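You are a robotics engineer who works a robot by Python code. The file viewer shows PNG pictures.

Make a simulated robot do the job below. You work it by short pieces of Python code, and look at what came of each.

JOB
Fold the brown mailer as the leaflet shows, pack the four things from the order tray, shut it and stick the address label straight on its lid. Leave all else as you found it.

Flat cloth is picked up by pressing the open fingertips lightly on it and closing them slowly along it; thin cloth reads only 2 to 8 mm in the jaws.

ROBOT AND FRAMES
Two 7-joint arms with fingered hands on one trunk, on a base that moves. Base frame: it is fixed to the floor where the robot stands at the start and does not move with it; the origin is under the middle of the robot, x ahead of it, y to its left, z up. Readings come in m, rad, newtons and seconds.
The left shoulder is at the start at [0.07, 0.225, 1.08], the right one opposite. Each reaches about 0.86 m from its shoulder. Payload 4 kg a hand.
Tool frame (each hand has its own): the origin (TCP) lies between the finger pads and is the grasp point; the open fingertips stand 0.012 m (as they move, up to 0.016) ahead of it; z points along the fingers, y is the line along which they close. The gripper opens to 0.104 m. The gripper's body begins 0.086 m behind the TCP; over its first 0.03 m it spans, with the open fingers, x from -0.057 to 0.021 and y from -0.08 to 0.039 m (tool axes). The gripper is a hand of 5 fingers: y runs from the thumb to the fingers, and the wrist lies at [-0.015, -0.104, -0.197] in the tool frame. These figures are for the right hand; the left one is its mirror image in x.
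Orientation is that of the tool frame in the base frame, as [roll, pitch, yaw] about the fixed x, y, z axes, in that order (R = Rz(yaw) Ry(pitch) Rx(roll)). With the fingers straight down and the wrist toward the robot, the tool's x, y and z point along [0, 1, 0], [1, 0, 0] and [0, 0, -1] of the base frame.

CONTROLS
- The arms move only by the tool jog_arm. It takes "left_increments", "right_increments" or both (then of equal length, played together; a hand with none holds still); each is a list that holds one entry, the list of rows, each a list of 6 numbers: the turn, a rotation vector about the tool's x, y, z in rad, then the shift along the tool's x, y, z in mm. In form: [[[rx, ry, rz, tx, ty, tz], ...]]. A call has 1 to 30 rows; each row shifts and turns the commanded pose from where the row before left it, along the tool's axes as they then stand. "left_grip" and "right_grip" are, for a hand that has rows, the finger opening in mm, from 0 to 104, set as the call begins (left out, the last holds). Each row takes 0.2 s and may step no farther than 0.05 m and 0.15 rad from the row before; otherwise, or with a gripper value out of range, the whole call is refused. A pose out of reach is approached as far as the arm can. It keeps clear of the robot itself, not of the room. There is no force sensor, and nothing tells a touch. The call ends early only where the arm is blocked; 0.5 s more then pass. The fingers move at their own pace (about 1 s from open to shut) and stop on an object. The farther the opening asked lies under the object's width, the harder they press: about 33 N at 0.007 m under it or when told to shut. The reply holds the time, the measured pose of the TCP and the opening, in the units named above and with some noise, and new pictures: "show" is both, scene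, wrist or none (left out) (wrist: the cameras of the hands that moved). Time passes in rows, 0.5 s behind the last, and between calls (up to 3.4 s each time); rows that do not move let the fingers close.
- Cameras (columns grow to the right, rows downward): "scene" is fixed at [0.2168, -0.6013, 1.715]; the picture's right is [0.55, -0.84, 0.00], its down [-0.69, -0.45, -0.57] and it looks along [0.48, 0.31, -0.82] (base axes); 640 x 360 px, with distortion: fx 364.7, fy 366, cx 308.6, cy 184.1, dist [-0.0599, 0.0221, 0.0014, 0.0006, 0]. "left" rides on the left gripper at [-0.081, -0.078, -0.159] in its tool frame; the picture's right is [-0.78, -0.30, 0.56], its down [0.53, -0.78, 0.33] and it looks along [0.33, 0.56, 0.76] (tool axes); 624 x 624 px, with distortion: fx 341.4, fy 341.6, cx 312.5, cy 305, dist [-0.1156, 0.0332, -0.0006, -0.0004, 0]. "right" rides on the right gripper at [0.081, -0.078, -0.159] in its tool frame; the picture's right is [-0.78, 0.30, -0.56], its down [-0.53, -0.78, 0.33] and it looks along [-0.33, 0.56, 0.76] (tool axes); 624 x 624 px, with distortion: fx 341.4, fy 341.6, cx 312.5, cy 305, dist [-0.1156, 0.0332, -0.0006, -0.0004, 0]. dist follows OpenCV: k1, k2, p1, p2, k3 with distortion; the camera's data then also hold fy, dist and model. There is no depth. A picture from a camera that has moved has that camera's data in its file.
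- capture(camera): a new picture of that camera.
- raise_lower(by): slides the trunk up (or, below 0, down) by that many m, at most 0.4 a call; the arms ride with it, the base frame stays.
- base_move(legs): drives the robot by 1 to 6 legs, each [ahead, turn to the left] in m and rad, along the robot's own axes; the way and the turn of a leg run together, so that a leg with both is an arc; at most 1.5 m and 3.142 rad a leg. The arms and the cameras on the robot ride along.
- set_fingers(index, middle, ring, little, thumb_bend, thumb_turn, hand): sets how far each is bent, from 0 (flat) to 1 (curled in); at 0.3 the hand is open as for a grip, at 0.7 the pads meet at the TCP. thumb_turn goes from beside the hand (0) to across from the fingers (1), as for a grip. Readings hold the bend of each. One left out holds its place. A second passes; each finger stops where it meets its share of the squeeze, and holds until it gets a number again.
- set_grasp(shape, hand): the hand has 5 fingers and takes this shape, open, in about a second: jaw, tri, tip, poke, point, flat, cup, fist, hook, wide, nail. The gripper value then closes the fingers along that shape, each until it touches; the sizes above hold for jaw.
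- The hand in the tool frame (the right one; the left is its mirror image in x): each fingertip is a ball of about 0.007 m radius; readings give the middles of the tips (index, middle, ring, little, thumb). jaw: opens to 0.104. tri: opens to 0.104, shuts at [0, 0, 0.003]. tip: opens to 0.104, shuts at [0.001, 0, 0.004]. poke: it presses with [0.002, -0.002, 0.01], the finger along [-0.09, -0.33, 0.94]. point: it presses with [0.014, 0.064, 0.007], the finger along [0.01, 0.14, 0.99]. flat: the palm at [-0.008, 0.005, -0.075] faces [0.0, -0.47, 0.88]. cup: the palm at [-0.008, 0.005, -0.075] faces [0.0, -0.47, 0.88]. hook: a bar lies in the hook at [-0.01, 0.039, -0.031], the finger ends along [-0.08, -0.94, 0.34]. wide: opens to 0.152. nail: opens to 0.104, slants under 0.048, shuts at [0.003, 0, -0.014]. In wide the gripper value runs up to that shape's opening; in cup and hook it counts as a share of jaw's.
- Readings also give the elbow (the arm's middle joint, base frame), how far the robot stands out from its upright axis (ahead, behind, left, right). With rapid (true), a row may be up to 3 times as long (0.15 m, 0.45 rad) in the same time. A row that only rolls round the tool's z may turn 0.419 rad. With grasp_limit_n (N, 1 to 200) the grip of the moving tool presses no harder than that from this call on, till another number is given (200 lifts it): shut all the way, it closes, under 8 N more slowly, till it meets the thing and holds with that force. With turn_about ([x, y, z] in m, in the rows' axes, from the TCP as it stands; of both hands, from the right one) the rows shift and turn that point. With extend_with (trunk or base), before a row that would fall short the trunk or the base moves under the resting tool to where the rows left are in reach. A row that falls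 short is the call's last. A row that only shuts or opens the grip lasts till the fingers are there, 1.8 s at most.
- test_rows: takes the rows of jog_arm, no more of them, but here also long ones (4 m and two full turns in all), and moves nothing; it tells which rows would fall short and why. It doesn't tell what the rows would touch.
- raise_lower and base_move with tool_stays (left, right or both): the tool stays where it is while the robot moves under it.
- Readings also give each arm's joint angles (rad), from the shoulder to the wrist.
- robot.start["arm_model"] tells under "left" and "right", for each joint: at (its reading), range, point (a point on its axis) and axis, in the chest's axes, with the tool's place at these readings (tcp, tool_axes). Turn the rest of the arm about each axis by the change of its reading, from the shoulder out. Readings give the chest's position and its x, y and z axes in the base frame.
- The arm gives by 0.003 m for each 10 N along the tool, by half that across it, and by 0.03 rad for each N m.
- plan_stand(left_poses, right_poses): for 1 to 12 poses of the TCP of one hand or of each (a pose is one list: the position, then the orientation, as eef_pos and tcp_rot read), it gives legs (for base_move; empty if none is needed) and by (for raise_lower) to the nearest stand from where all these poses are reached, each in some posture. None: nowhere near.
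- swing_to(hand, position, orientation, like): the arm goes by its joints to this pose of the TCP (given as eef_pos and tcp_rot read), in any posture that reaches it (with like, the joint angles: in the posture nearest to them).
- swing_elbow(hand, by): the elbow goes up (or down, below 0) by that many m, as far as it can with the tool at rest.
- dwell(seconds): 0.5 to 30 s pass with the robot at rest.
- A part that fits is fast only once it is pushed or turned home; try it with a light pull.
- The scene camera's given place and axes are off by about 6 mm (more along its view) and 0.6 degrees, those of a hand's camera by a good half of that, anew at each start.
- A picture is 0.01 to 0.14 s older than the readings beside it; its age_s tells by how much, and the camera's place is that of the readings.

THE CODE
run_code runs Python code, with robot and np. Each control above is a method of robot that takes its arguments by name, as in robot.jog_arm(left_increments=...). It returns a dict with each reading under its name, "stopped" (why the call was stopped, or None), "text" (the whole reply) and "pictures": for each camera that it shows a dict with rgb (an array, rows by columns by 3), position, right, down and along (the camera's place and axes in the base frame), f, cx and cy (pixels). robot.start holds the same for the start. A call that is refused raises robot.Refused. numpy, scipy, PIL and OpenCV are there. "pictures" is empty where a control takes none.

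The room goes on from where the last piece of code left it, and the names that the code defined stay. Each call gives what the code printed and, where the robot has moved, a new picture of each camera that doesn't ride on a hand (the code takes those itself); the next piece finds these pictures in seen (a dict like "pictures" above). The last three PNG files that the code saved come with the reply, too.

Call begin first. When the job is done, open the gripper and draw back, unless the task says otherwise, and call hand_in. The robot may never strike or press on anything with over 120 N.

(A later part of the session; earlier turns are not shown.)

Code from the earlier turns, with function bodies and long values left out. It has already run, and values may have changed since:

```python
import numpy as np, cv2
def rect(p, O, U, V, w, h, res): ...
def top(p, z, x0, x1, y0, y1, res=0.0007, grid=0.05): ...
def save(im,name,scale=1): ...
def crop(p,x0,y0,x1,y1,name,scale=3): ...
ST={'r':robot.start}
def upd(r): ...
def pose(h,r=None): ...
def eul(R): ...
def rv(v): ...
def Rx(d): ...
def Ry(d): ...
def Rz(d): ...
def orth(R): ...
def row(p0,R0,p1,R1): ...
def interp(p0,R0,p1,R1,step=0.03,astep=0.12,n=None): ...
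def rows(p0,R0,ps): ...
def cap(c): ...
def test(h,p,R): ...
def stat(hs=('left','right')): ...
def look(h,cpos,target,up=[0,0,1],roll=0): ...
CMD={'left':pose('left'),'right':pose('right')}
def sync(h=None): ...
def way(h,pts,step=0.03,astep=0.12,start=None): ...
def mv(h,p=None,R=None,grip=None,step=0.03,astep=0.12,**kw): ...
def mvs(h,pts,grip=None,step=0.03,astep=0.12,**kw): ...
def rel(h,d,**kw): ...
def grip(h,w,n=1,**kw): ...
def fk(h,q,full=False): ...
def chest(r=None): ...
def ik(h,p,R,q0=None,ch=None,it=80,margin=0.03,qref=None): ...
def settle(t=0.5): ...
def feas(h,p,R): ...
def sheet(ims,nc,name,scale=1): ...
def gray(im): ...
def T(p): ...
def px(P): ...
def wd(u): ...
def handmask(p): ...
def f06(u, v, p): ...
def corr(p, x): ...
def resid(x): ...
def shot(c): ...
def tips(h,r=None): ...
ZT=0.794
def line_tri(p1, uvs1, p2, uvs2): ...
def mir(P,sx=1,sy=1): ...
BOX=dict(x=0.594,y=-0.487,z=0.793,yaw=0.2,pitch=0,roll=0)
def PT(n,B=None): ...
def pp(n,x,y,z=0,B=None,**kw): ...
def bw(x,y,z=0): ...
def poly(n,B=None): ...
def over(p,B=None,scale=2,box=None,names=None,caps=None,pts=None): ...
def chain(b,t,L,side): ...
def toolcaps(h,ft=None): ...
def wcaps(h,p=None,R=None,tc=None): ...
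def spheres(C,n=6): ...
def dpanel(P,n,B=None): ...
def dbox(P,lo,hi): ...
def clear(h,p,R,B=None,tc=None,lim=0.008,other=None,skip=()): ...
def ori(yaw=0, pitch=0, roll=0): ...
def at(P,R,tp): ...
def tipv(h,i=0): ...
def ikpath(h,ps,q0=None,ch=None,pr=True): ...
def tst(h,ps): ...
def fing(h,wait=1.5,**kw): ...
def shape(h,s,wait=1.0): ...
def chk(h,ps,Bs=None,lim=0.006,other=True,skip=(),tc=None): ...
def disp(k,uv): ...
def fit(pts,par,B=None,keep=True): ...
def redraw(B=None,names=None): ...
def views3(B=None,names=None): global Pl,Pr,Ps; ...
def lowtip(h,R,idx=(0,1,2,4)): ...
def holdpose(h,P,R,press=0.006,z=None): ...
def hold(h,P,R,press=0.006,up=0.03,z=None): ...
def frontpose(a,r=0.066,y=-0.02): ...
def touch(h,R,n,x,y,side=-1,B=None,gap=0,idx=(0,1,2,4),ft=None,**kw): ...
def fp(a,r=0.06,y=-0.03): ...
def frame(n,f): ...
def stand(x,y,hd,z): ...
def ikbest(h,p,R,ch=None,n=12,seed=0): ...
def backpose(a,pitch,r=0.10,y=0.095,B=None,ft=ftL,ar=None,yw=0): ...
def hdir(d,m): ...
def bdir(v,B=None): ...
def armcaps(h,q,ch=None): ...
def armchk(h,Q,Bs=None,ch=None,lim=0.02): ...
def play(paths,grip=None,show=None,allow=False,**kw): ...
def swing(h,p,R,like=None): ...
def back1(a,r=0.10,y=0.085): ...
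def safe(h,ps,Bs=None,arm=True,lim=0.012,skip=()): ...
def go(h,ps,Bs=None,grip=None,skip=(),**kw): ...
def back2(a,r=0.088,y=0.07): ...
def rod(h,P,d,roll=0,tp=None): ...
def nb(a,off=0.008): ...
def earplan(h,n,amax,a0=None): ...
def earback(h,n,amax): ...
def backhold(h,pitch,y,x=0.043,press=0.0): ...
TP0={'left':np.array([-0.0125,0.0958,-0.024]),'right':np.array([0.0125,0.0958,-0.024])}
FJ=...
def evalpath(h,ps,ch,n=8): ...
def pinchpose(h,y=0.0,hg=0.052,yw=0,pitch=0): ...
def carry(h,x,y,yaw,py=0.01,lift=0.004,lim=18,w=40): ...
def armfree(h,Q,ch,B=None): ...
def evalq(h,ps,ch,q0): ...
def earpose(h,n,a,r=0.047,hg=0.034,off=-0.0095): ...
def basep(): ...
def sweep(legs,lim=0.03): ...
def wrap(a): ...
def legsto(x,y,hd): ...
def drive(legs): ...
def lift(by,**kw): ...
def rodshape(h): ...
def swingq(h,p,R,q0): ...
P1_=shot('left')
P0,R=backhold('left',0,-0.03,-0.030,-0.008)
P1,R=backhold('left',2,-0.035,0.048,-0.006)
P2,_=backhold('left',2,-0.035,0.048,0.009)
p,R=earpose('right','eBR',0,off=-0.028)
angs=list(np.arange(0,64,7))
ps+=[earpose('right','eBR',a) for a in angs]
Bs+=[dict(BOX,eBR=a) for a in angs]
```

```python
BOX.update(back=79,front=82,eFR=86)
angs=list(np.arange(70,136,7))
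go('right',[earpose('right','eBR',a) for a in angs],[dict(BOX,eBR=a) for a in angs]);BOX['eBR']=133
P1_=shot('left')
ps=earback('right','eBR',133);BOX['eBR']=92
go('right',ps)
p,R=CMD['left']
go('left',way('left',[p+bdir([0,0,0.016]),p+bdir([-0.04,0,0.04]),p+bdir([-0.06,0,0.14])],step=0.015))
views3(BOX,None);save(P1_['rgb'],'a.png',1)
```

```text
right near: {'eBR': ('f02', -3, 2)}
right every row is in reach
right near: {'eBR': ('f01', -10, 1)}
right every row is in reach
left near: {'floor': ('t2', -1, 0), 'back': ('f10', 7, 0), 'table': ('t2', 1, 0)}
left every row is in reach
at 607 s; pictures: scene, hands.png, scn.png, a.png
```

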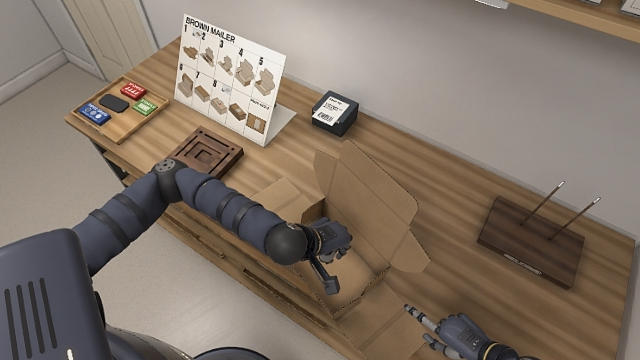

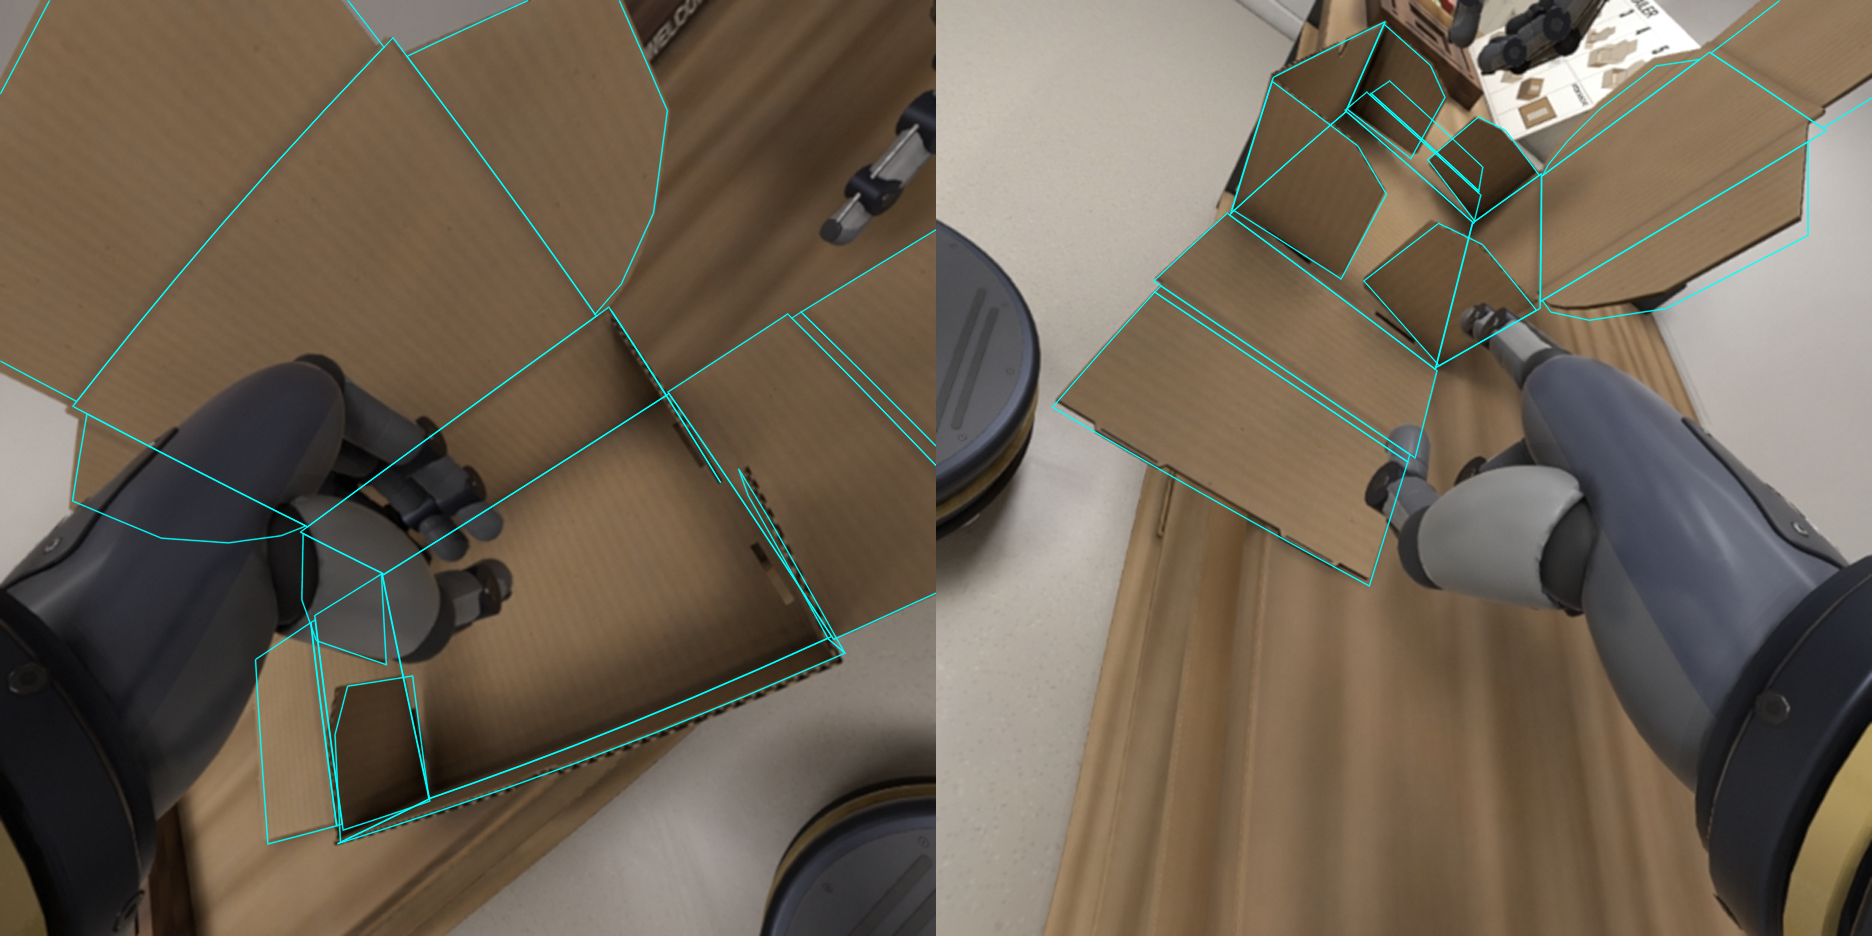

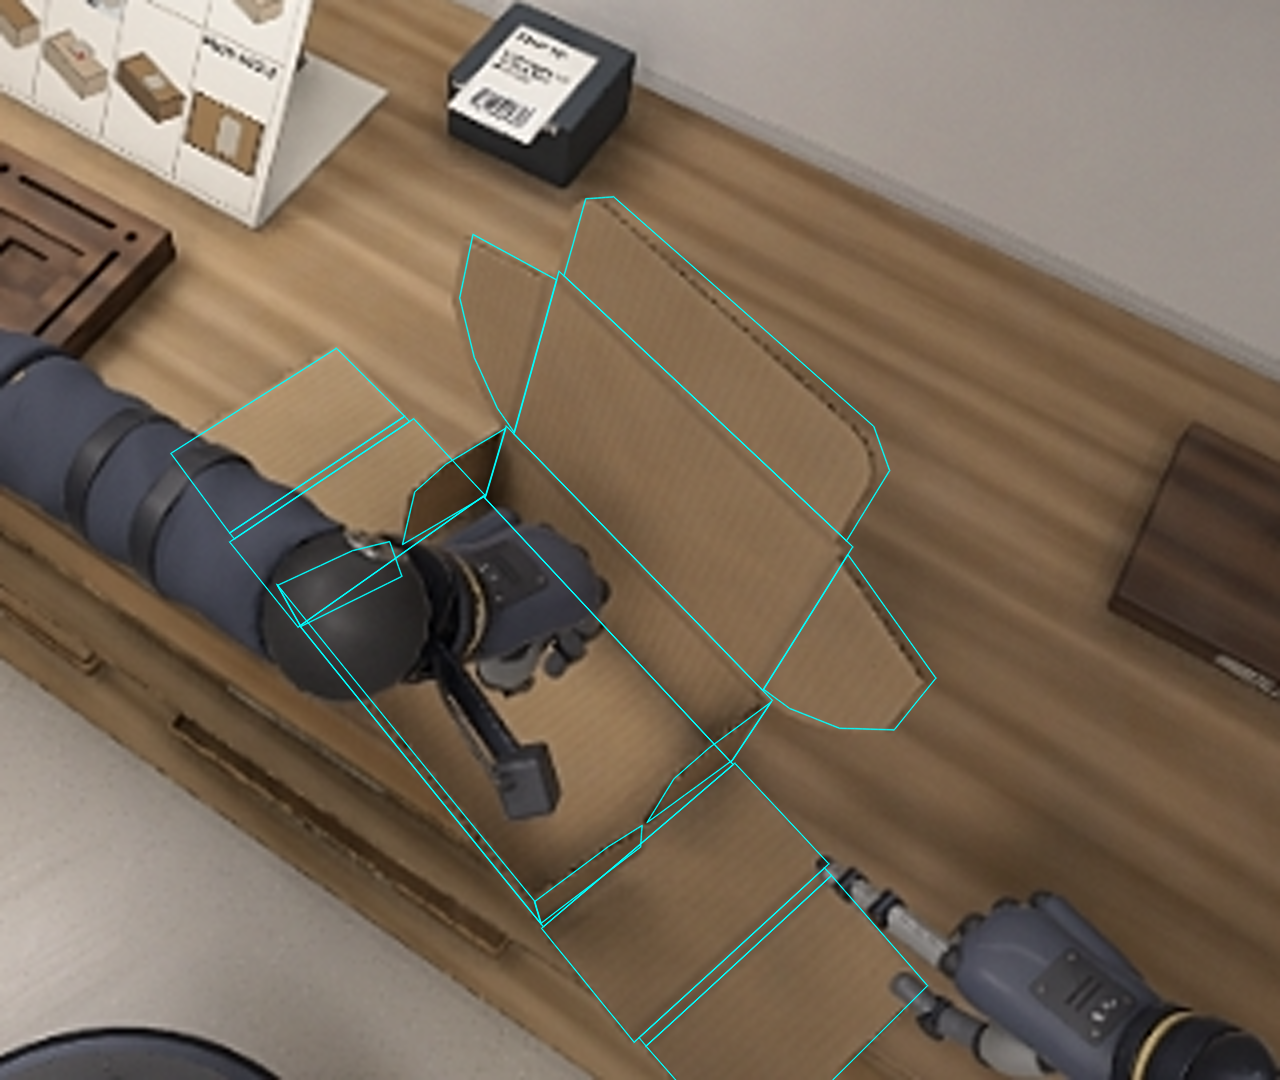

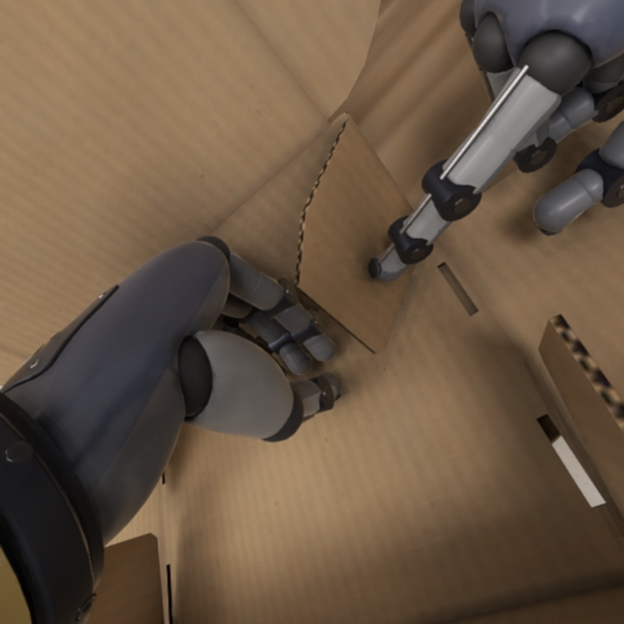

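```python
BOX.update(front=81,back=80.5,eBR=92,eFR=86)
def fhold(h,x,y,yaw,press=0.0,pitch=0):
    R=Rz(BOX['yaw'])@ori(yaw,pitch);ft=FJ[h]
    P=bw(x,y)-R@ft[:2].mean(0);P[2]=ZT+0.007-(ft[[0,1,2,4]]@R.T)[:,2].min()-press
    return P,R
def sideB(S,s,d): return dict(BOX,**{'s'+S:s,'b'+S:d/2,'i'+S:d/2})
def siderod(h,S,s,d,x=-0.035,r=0.055,off=-0.0095,dx0=0.35):
    sg=1 if S=='L' else -1;th=s+d
    pit=np.radians(np.interp(th,[0,45,90,135,190],[-4,3,18,42,68]));dx=np.interp(th,[0,90,190],[dx0,0.2,0.1])
    az=np.array([dx,-sg])/np.hypot(dx,1)
    return rod(h,pp('i'+S,x,sg*(0.217+r),off,sideB(S,s,d)),[az[0]*np.cos(pit),az[1]*np.cos(pit),-np.sin(pit)],tp=TP0[h])
SD=[(s,0.3*s) for s in np.arange(0,90,5)]+[(90,d) for d in np.arange(27,101,8)]
ps=[siderod('right','R',s,d) for s,d in SD];Bs=[sideB('R',s,d) for s,d in SD]
print(chk('right',ps,Bs,lim=0.015,other=False))
o=evalq('right',ps,chest(),ST['r']['right_joint angles']);print(o and o[:4]);print(o and np.round(o[4][::4],2))
P,R=fhold('left',-0.005,0.04,-45)
print(chk('left',[(P,R)],lim=0.02,other=False))
o=evalq('left',[(P,R)],chest(),ST['r']['left_joint angles']);print(o)
```

```text
right near: {'iR': ('f01', -10, 0)}
{'iR': ('f01', -10, 0)}
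(0.029999999999999805, 0.3123311128080871, 0.5207430018372825, 0.11252186406108522)
[[ 0.95  1.36 -2.37  1.37  0.87  1.31  0.16]
 [ 1.18  1.63 -2.3   1.6   0.53  1.06  0.4 ]
 [ 1.2   1.81 -2.04  1.82  0.18  0.83  0.75]
 [ 1.06  1.87 -1.69  2.03 -0.17  0.64  1.2 ]
 [ 0.77  1.84 -1.19  2.19 -0.71  0.53  1.9 ]
 [ 0.58  1.62 -0.71  2.25 -1.37  0.88  2.7 ]
 [ 0.76  1.24 -0.68  2.21 -1.64  1.46  2.96]]
left near: {'floor': ('f12', 0, 0), 'table': ('f12', 2, 0)}
{'floor': ('f12', 0, 0), 'table': ('f12', 2, 0)}
(0.7157542827583168, 0.47423991998558357, 0.47423991998558357, 0.08504594464100401, [array([ 1.2832,  0.3143, -1.6165,  1.6026,  1.2028, -0.8065,  0.1462])])
at 607 s; pictures: none, as the robot has not moved
```

```python
print([(np.round(c[0],3).tolist(),np.round(c[1],3).tolist(),c[2],c[3]) for c in toolcaps('right')])
def siderod(h,S,s,d,x=-0.035,r=0.055,off=-0.0095,dx0=0.35):
    sg=1 if S=='L' else -1;th=s+d
    pit=np.radians(np.interp(th,[0,45,90,135,190],[-12,0,15,35,58]));dx=np.interp(th,[0,90,190],[dx0,0.15,-0.1])
    az=np.array([dx,-sg])/np.hypot(dx,1)
    return rod(h,pp('i'+S,x,sg*(0.217+r),off,sideB(S,s,d)),[az[0]*np.cos(pit),az[1]*np.cos(pit),-np.sin(pit)],tp=TP0[h])
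ps=[siderod('right','R',s,d) for s,d in SD];Bs=[sideB('R',s,d) for s,d in SD]
chk('right',ps,Bs,lim=0.015,other=False)
o=evalq('right',ps,chest(),ST['r']['right_joint angles']);print(o and o[:4]);print(o and np.round(o[4][::4],2))
p0,R0=siderod('right','R',0,0,off=-0.022)
pre=way('right',[CMD['right'][0]+bdir([-0.12,-0.12,0.0]),(p0+bdir([-0.04,-0.07,0.03]),R0),(p0+bdir([-0.02,-0.06,0]),R0),(p0,R0)],step=0.025)
safe('right',pre)
```

```text
[([-0.015, -0.104, -0.197], [-0.015, -0.104, -0.197], 0.04, 'wrist'), ([-0.015, -0.104, -0.197], [-0.015, -0.068, -0.148], 0.031, 'cuff'), ([0.081, -0.078, -0.159], [0.088, -0.089, -0.174], 0.024, 'cam'), ([0.081, -0.078, -0.159], [0.01, -0.07, -0.15], 0.01, 'boom'), ([-0.001, -0.052, -0.12], [0.012, 0.022, -0.084], 0.014, 'palm'), ([0.012, 0.03, -0.08], [0.012, 0.071, -0.064], 0.0095, 'f00'), ([0.012, 0.071, -0.064], [0.011, 0.09, -0.043], 0.009, 'f01'), ([0.011, 0.09, -0.043], [0.011, 0.097, -0.025], 0.007, 'f02'), ([-0.013, -0.052, -0.12], [-0.011, 0.025, -0.082], 0.014, 'palm'), ([-0.011, 0.033, -0.078], [-0.01, 0.026, -0.034], 0.0095, 'f10'), ([-0.01, 0.026, -0.034], [-0.01, -0.002, -0.038], 0.009, 'f11'), ([-0.01, -0.002, -0.038], [-0.01, -0.007, -0.057], 0.007, 'f12'), ([-0.022, -0.052, -0.12], [-0.03, 0.018, -0.086], 0.014, 'palm'), ([-0.03, 0.026, -0.082], [-0.027, 0.02, -0.039], 0.0095, 'f20'), ([-0.027, 0.02, -0.039], [-0.025, -0.007, -0.045], 0.009, 'f21'), ([-0.025, -0.007, -0.045], [-0.026, -0.009, -0.063], 0.007, 'f22'), ([-0.031, -0.052, -0.12], [-0.047, 0.006, -0.094], 0.014, 'palm'), ([-0.047, 0.014, -0.09], [-0.04, 0.024, -0.052], 0.0095, 'f30'), ([-0.04, 0.024, -0.052], [-0.033, -0.002, -0.05], 0.009, 'f31'), ([-0.033, -0.002, -0.05], [-0.035, -0.009, -0.067], 0.007, 'f32'), ([0.012, -0.028, -0.1], [0.021, -0.021,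 -0.051], 0.016, 't0'), ([0.021, -0.021, -0.051], [0.021, 0.004, -0.026], 0.01, 't1'), ([0.021, 0.004, -0.026], [0.018, 0.025, -0.02], 0.0075, 't2')]
right near: {'iR': ('f01', -8, 0), 'bR': ('t2', 15, 27)}
(0.23438942086342296, 0.3390113143314133, 0.545794925670322, 0.10581634142303664)
[[ 0.8   1.23 -2.31  1.23  0.97  1.52  0.14]
 [ 1.1   1.53 -2.31  1.52  0.64  1.2   0.31]
 [ 1.21  1.76 -2.08  1.77  0.24  0.91  0.69]
 [ 1.13  1.84 -1.76  1.98 -0.12  0.71  1.12]
 [ 0.96  1.78 -1.39  2.11 -0.6   0.61  1.72]
 [ 0.91  1.6  -1.11  2.15 -1.16  0.81  2.35]
 [ 1.    1.37 -1.05  2.12 -1.44  1.15  2.62]]
right near: {'iR': ('f01', 5, 18)}
right every row is in reach
at 607 s; pictures: scene
```

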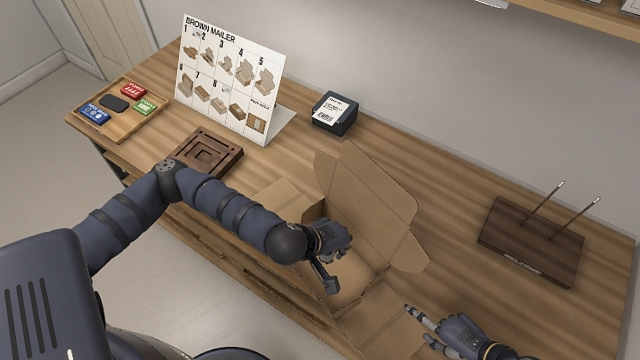

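```python
def puthold(h,x,y,yaw,press=0.009,pitch=0,up=0.10):
    P,R=fhold(h,x,y,yaw,-0.005,pitch);P2,_=fhold(h,x,y,yaw,press,pitch)
    ps=way(h,[(P+[0,0,up],R)]);ps+=way(h,[P],start=ps[-1],step=0.02);ps+=way(h,[P2],start=ps[-1],step=0.004)
    go(h,ps)
puthold('left',-0.005,0.04,-45)
RS=0.047
p0,R0=siderod('right','R',0,0,off=-0.028,r=RS)
pre=way('right',[CMD['right'][0]+bdir([-0.12,-0.12,0.0]),(p0+bdir([-0.04,-0.08,0.03]),R0),(p0+bdir([-0.02,-0.07,0]),R0),(p0,R0)],step=0.025)
go('right',pre)
sd=SD[:10]
ps=way('right',[siderod('right','R',0,0,r=RS)],step=0.007);Bs=[BOX]*len(ps)
ps+=[siderod('right','R',s,d,r=RS) for s,d in sd];Bs+=[sideB('R',s,d) for s,d in sd]
go('right',ps,Bs);BOX.update(sideB('R',*sd[-1]))
views3(BOX,None);print(tipv('right'));stat()
```

```text
left near: {'floor': ('t2', -8, 15), 'table': ('f12', -7, 15)}
left every row is in reach
left at [ 0.5549 -0.3944  0.8041] err mm [ 0.9 -0.4  8. ] deg [ 0.  -0.4  0.2] w 0.0075
right near: {'iR': ('f01', 11, 18)}
right every row is in reach
right near: {'iR': ('f01', -8, 2)}
right every row is in reach
[ 0.0159  0.099  -0.0276]
left [ 0.5551 -0.3943  0.804 ] [ 3.141 -0.005  0.468] w 0.0063 q [ 1.18   0.309 -1.499  1.588  1.136 -0.885  0.093] elb [0.3852, -0.0171, 1.0243]
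right [ 0.4272 -0.7036  0.8165] [2.54  0.003 2.608] w 0.059 q [ 1.016  1.744 -1.887  1.812  0.246  0.843  0.689] elb [0.1428, -0.9038, 1.1578]
t 618.3 base [0.0516, -0.3627, 0.104] chest [0.0496, -0.359, 1.1426]
at 618 s; pictures: scene, hands.png, scn.png
```

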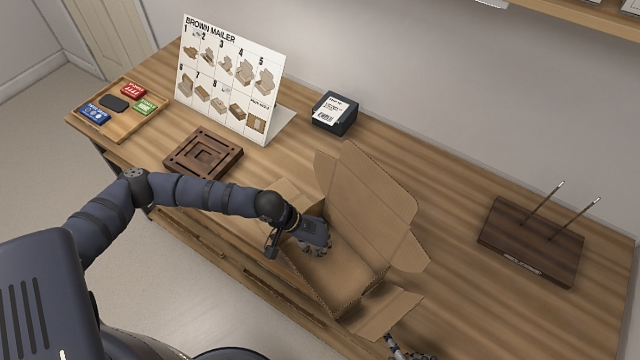

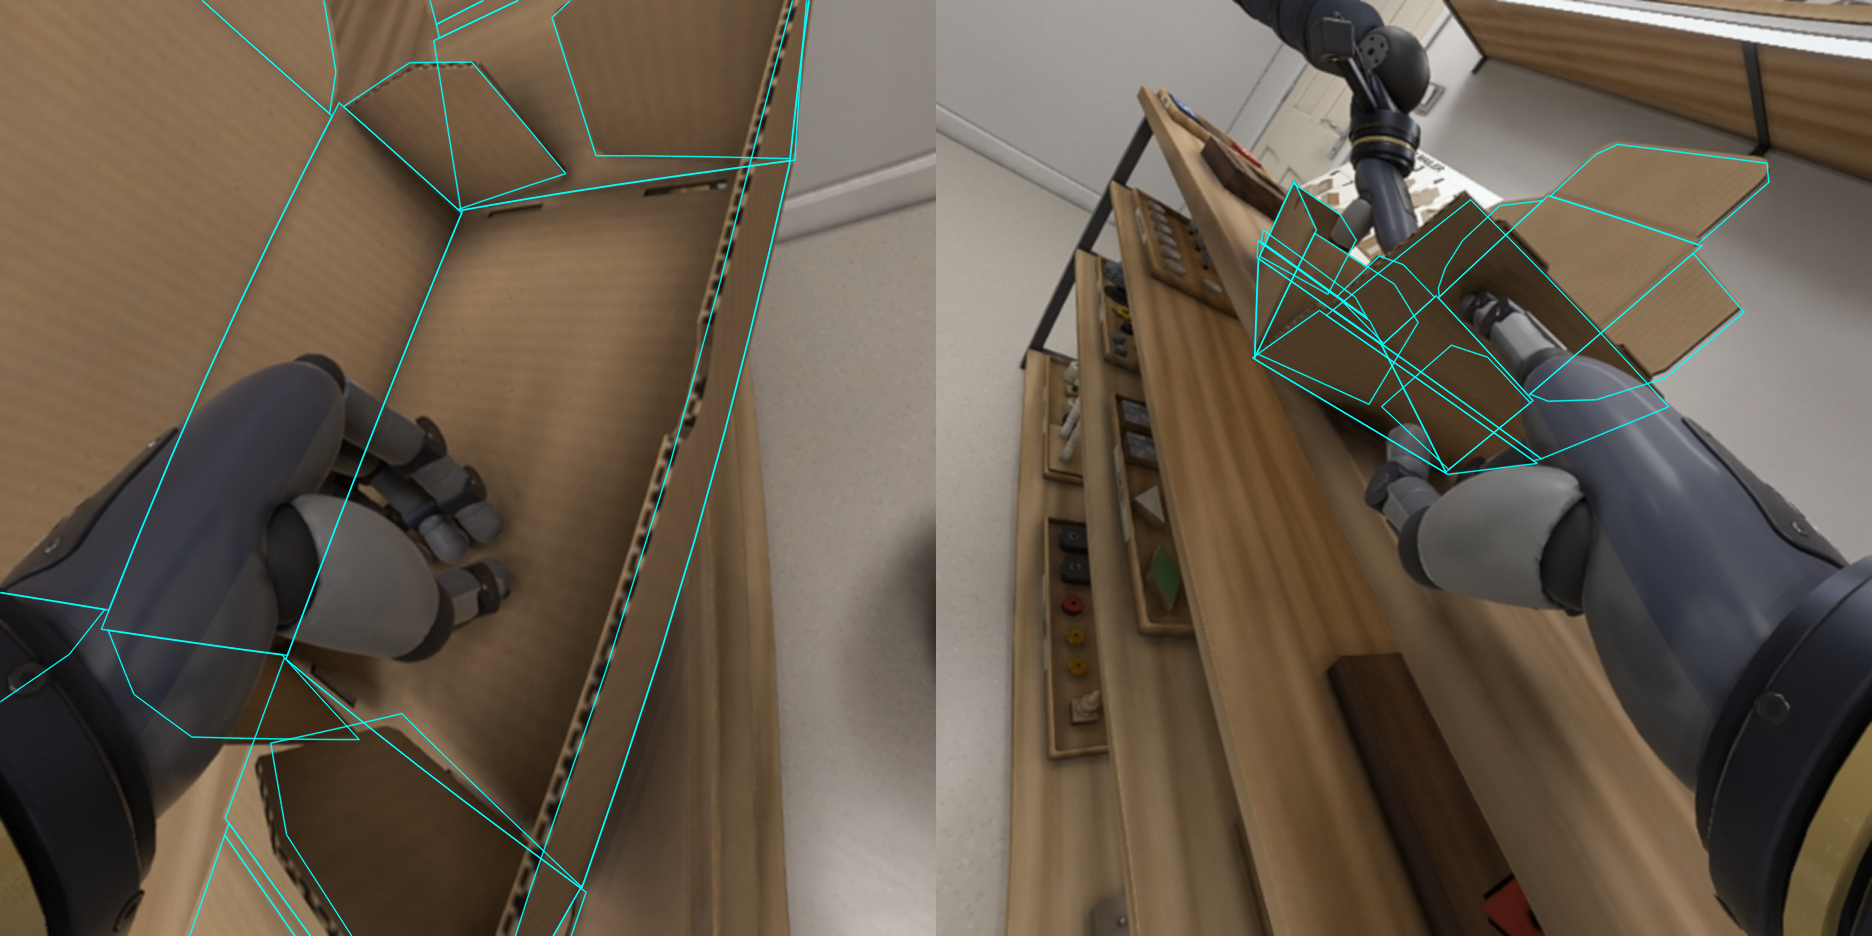

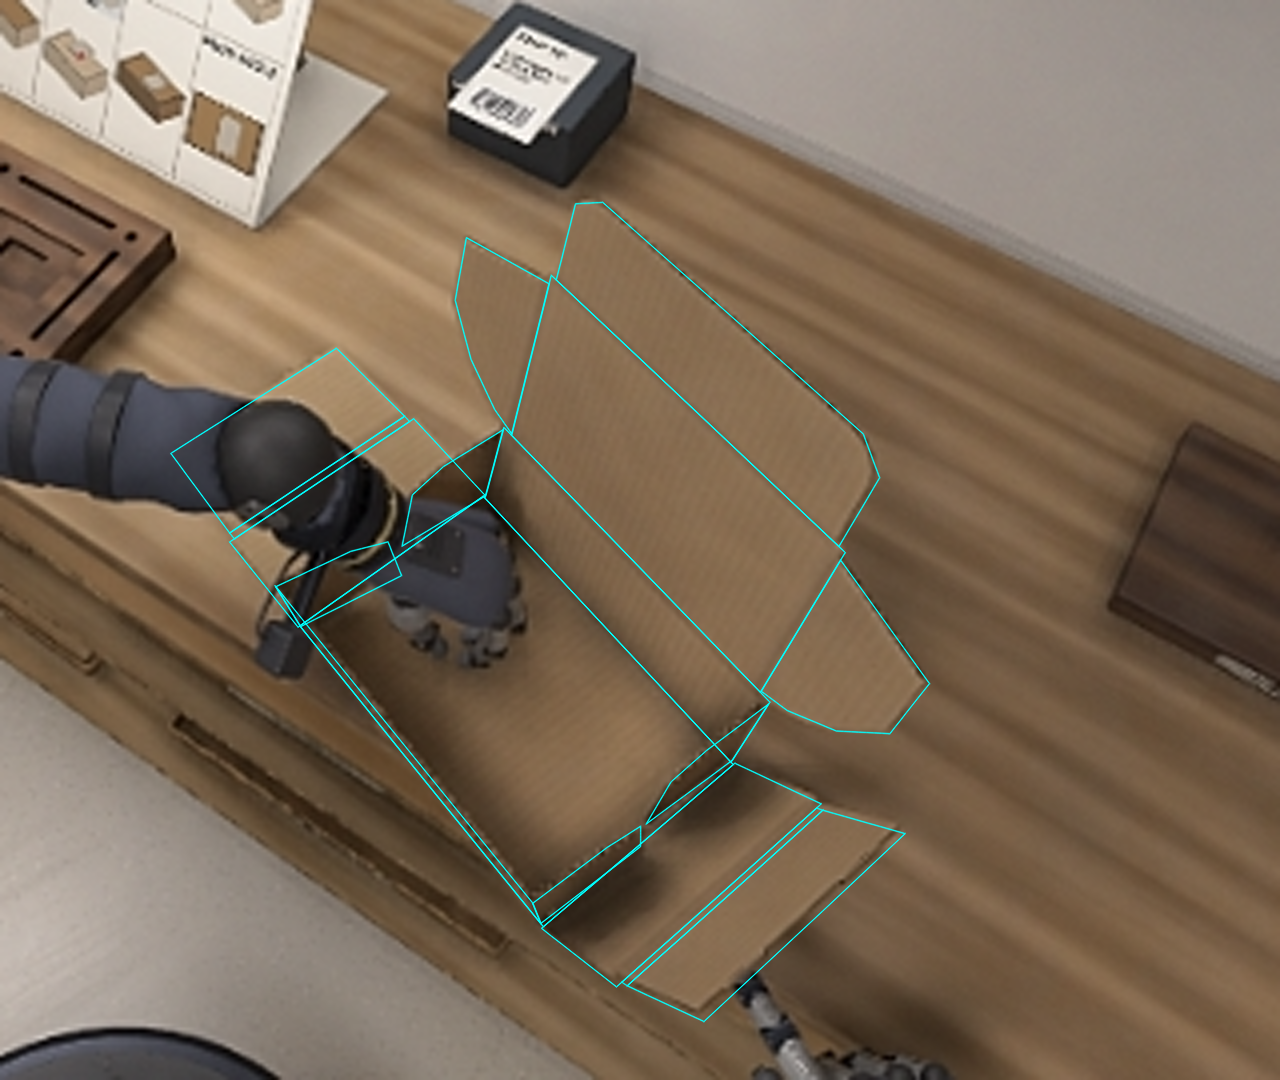

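```python
sd=SD[10:21];print(sd)
go('right',[siderod('right','R',s,d,r=RS) for s,d in sd],[sideB('R',s,d) for s,d in sd]);BOX.update(sideB('R',*sd[-1]))
views3(BOX,None);print(tipv('right'))
```

```text
[(np.int64(50), np.float64(15.0)), (np.int64(55), np.float64(16.5)), (np.int64(60), np.float64(18.0)), (np.int64(65), np.float64(19.5)), (np.int64(70), np.float64(21.0)), (np.int64(75), np.float64(22.5)), (np.int64(80), np.float64(24.0)), (np.int64(85), np.float64(25.5)), (90, np.int64(27)), (90, np.int64(35)), (90, np.int64(43))]
right near: {'iR': ('f02', -2, 0)}
right every row is in reach
[ 0.0118  0.0977 -0.0252]
at 621 s; pictures: scene, hands.png, scn.png
```

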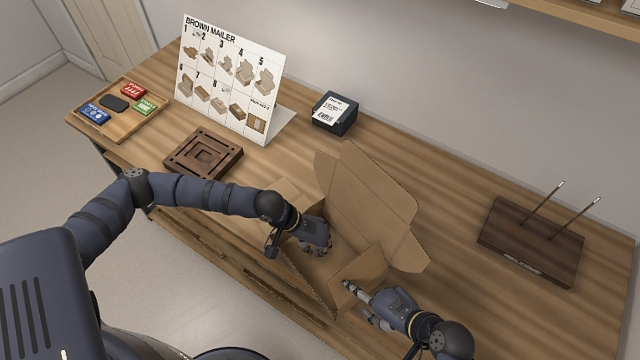

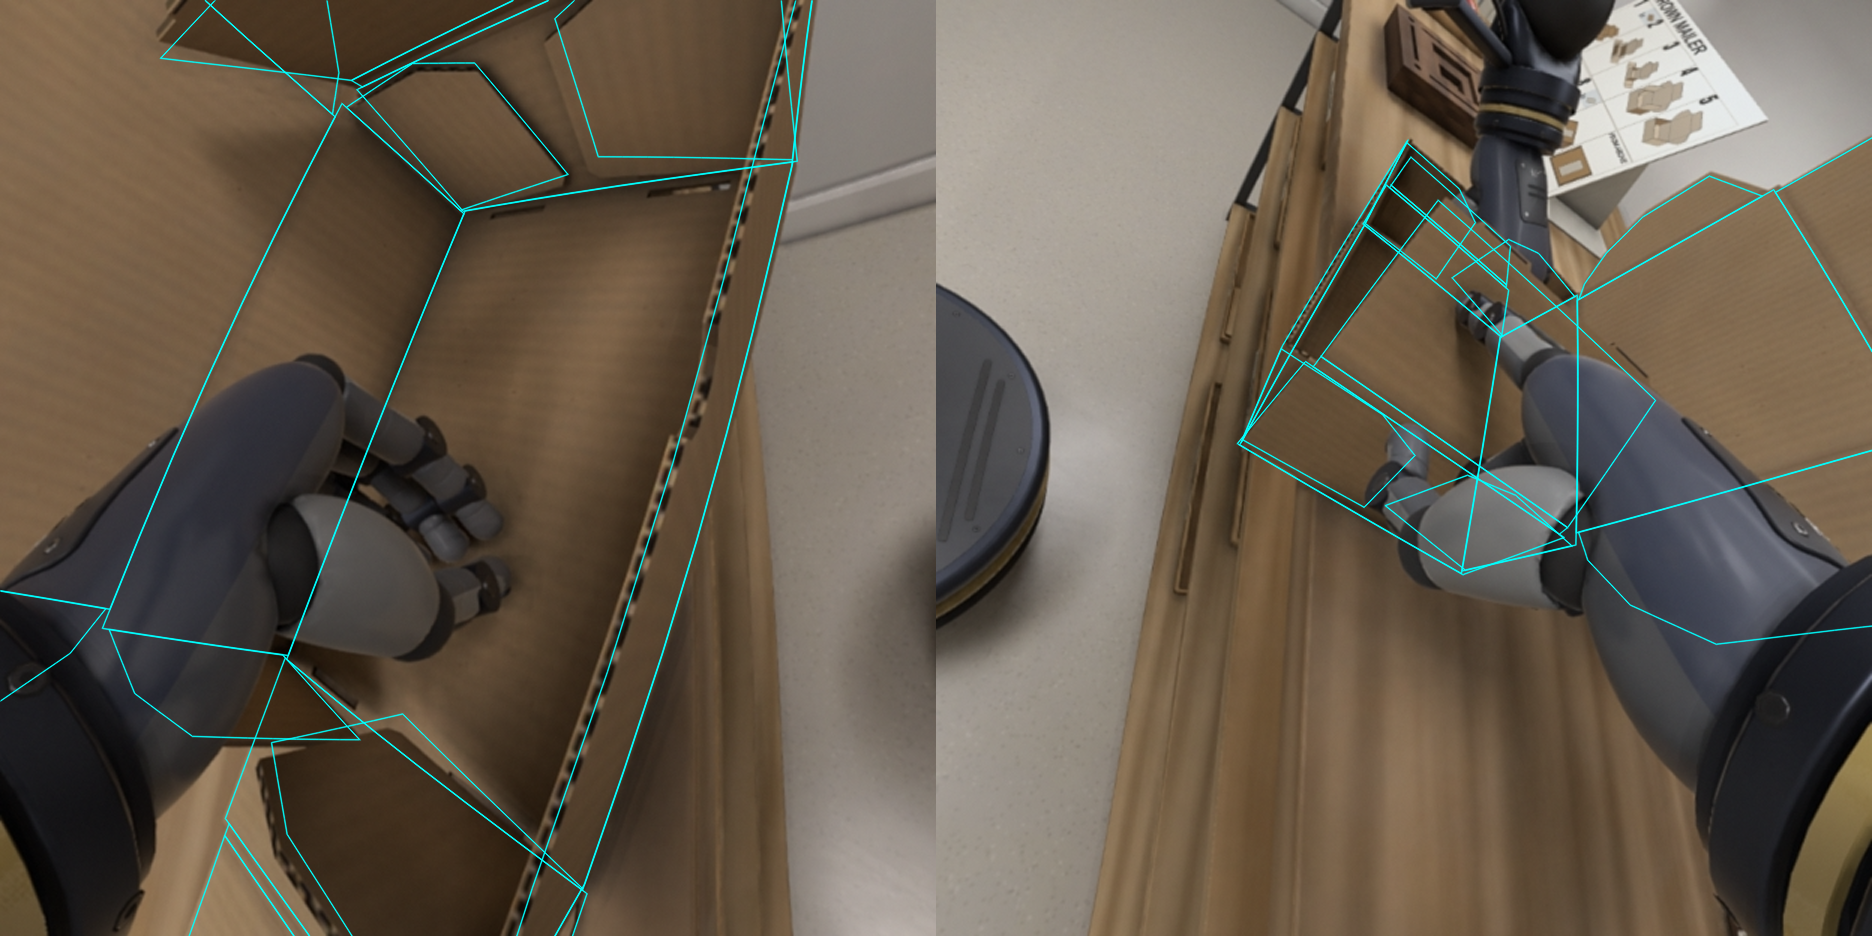

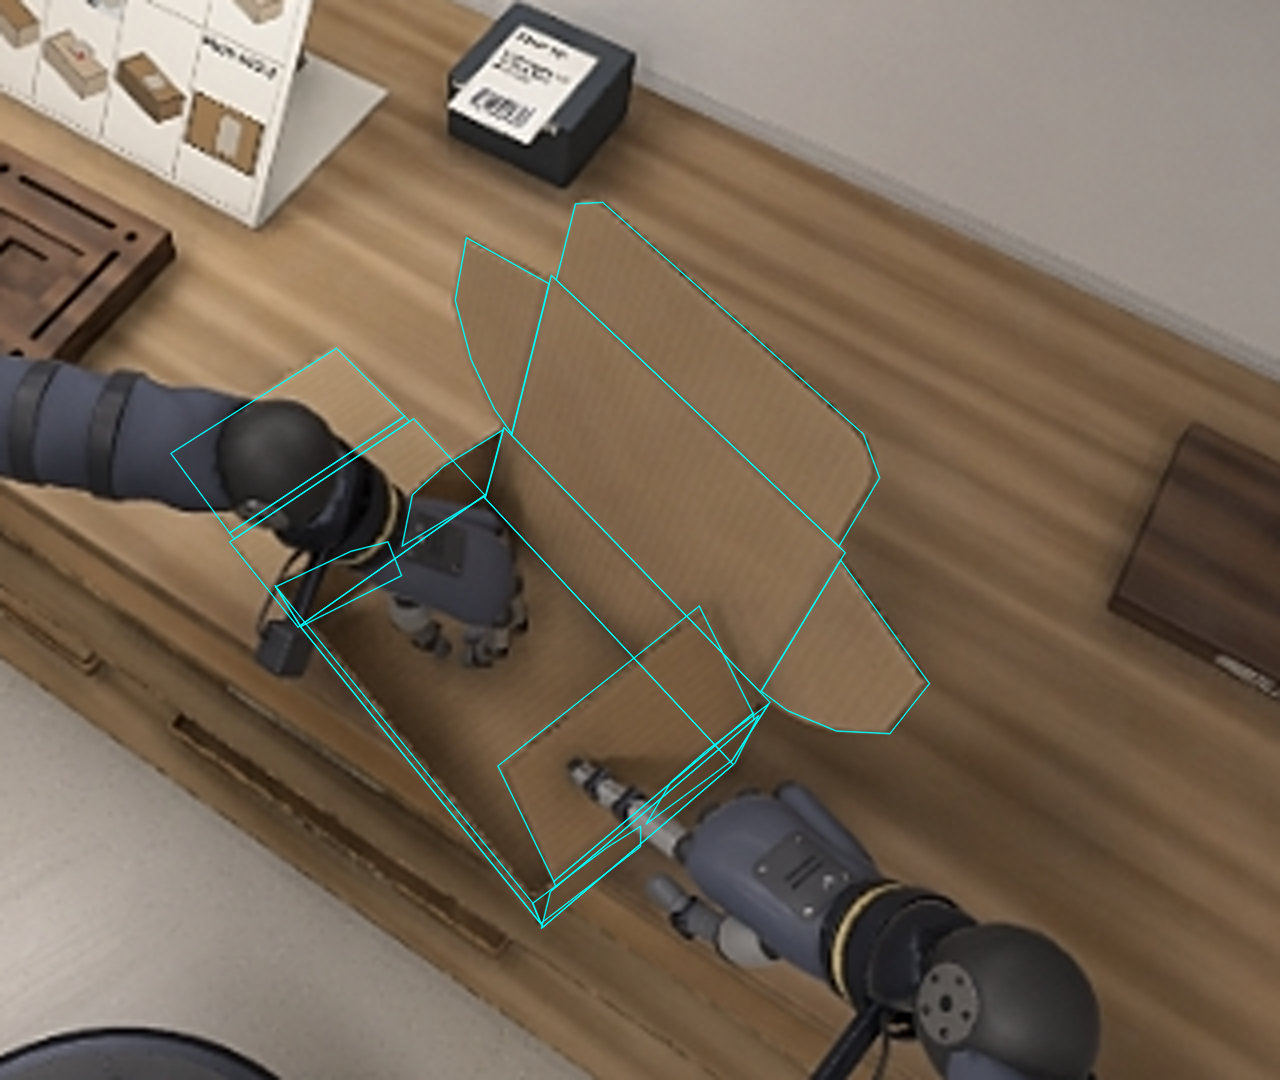

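```python
sd=SD[21:]
go('right',[siderod('right','R',s,d,r=RS) for s,d in sd],[sideB('R',s,d) for s,d in sd]);BOX.update(sideB('R',*sd[-1]),eFR=90)
views3(BOX,None);print(tipv('right'));stat()
```

```text
right near: {'iR': ('f02', 1, 0)}
right every row is in reach
[ 0.009   0.1021 -0.0311]
left [ 0.5562 -0.3965  0.8061] [ 3.131 -0.005  0.467] w 0.0053 q [ 1.183  0.311 -1.494  1.593  1.14  -0.881  0.093] elb [0.3831, -0.0154, 1.0171]
right [ 0.4882 -0.5997  0.8901] [-2.823  0.007  2.923] w 0.0626 q [ 0.998  1.229 -1.004  2.082 -1.578  1.384  2.677] elb [0.2807, -0.8691, 1.0789]
t 622.9 base [0.0515, -0.3627, 0.104] chest [0.0502, -0.359, 1.1403]
at 623 s; pictures: scene, hands.png, scn.png
```

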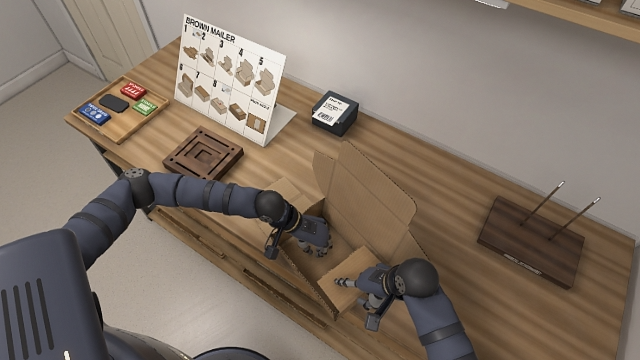

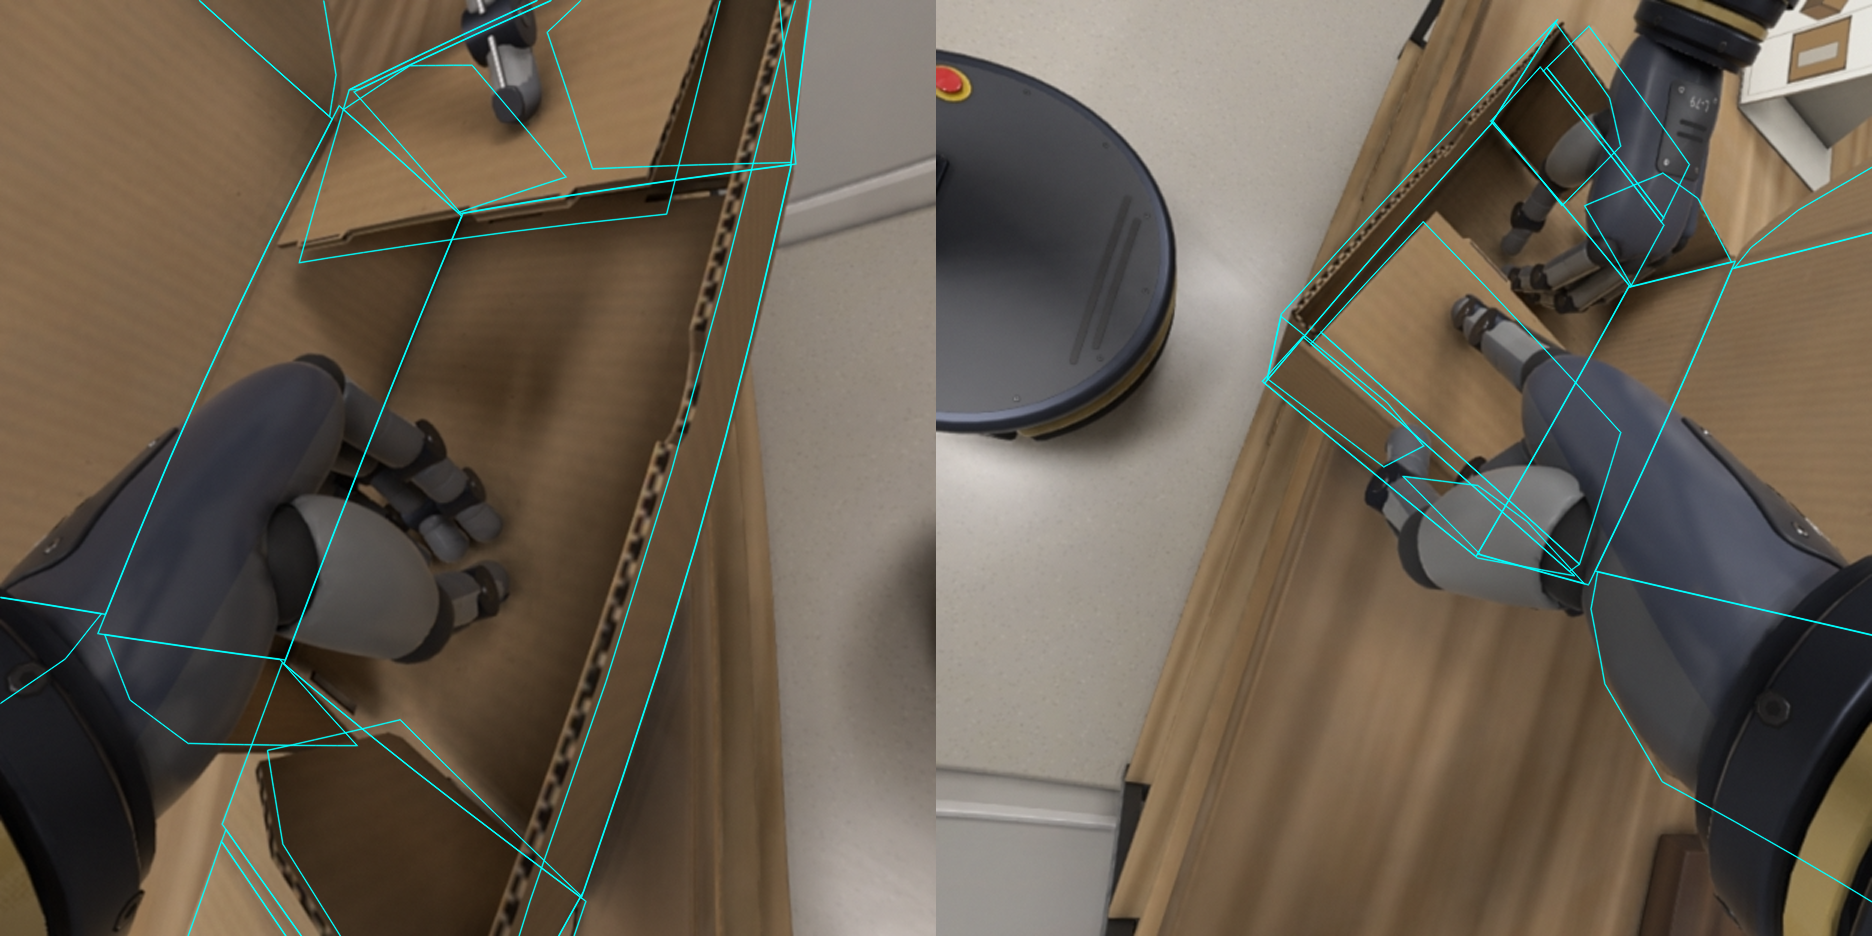

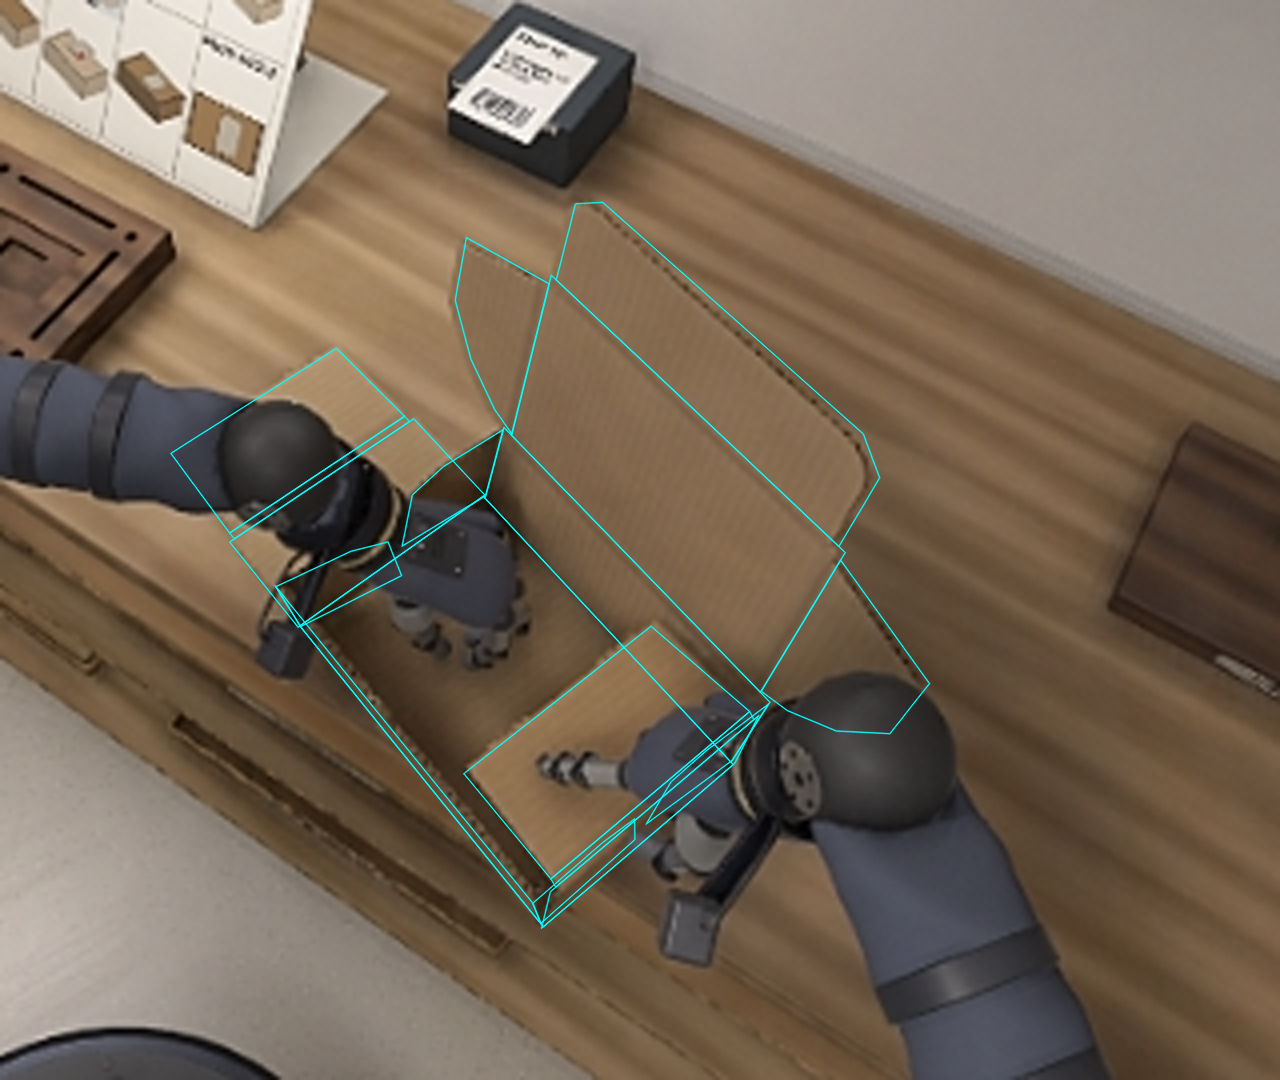

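```python
ps=[siderod('right','R',90,d,r=RS) for d in (91,83,75,67,59,51,43)]
p,R=ps[-1];ps+=way('right',[p+bdir([0,-0.05,0.015]),p+bdir([0,-0.11,0.02])],start=ps[-1],step=0.012)
BOX.update(sideB('R',62,55))
go('right',ps,skip=('iR',))
shape('right','jaw');grip('right',80,grasp_limit_n=200);settle(1)
views3(BOX,None);print(ST['r']['right_fingertips'])
```

```text
right near: {}
right every row is in reach
[[0.0061, 0.0464, 0.0046], [-0.0112, 0.047, 0.0035], [-0.0275, 0.0482, -0.0001], [-0.0422, 0.0496, -0.0149], [0.0004, -0.0471, 0.0038]]
at 632 s; pictures: scene, hands.png, scn.png
```

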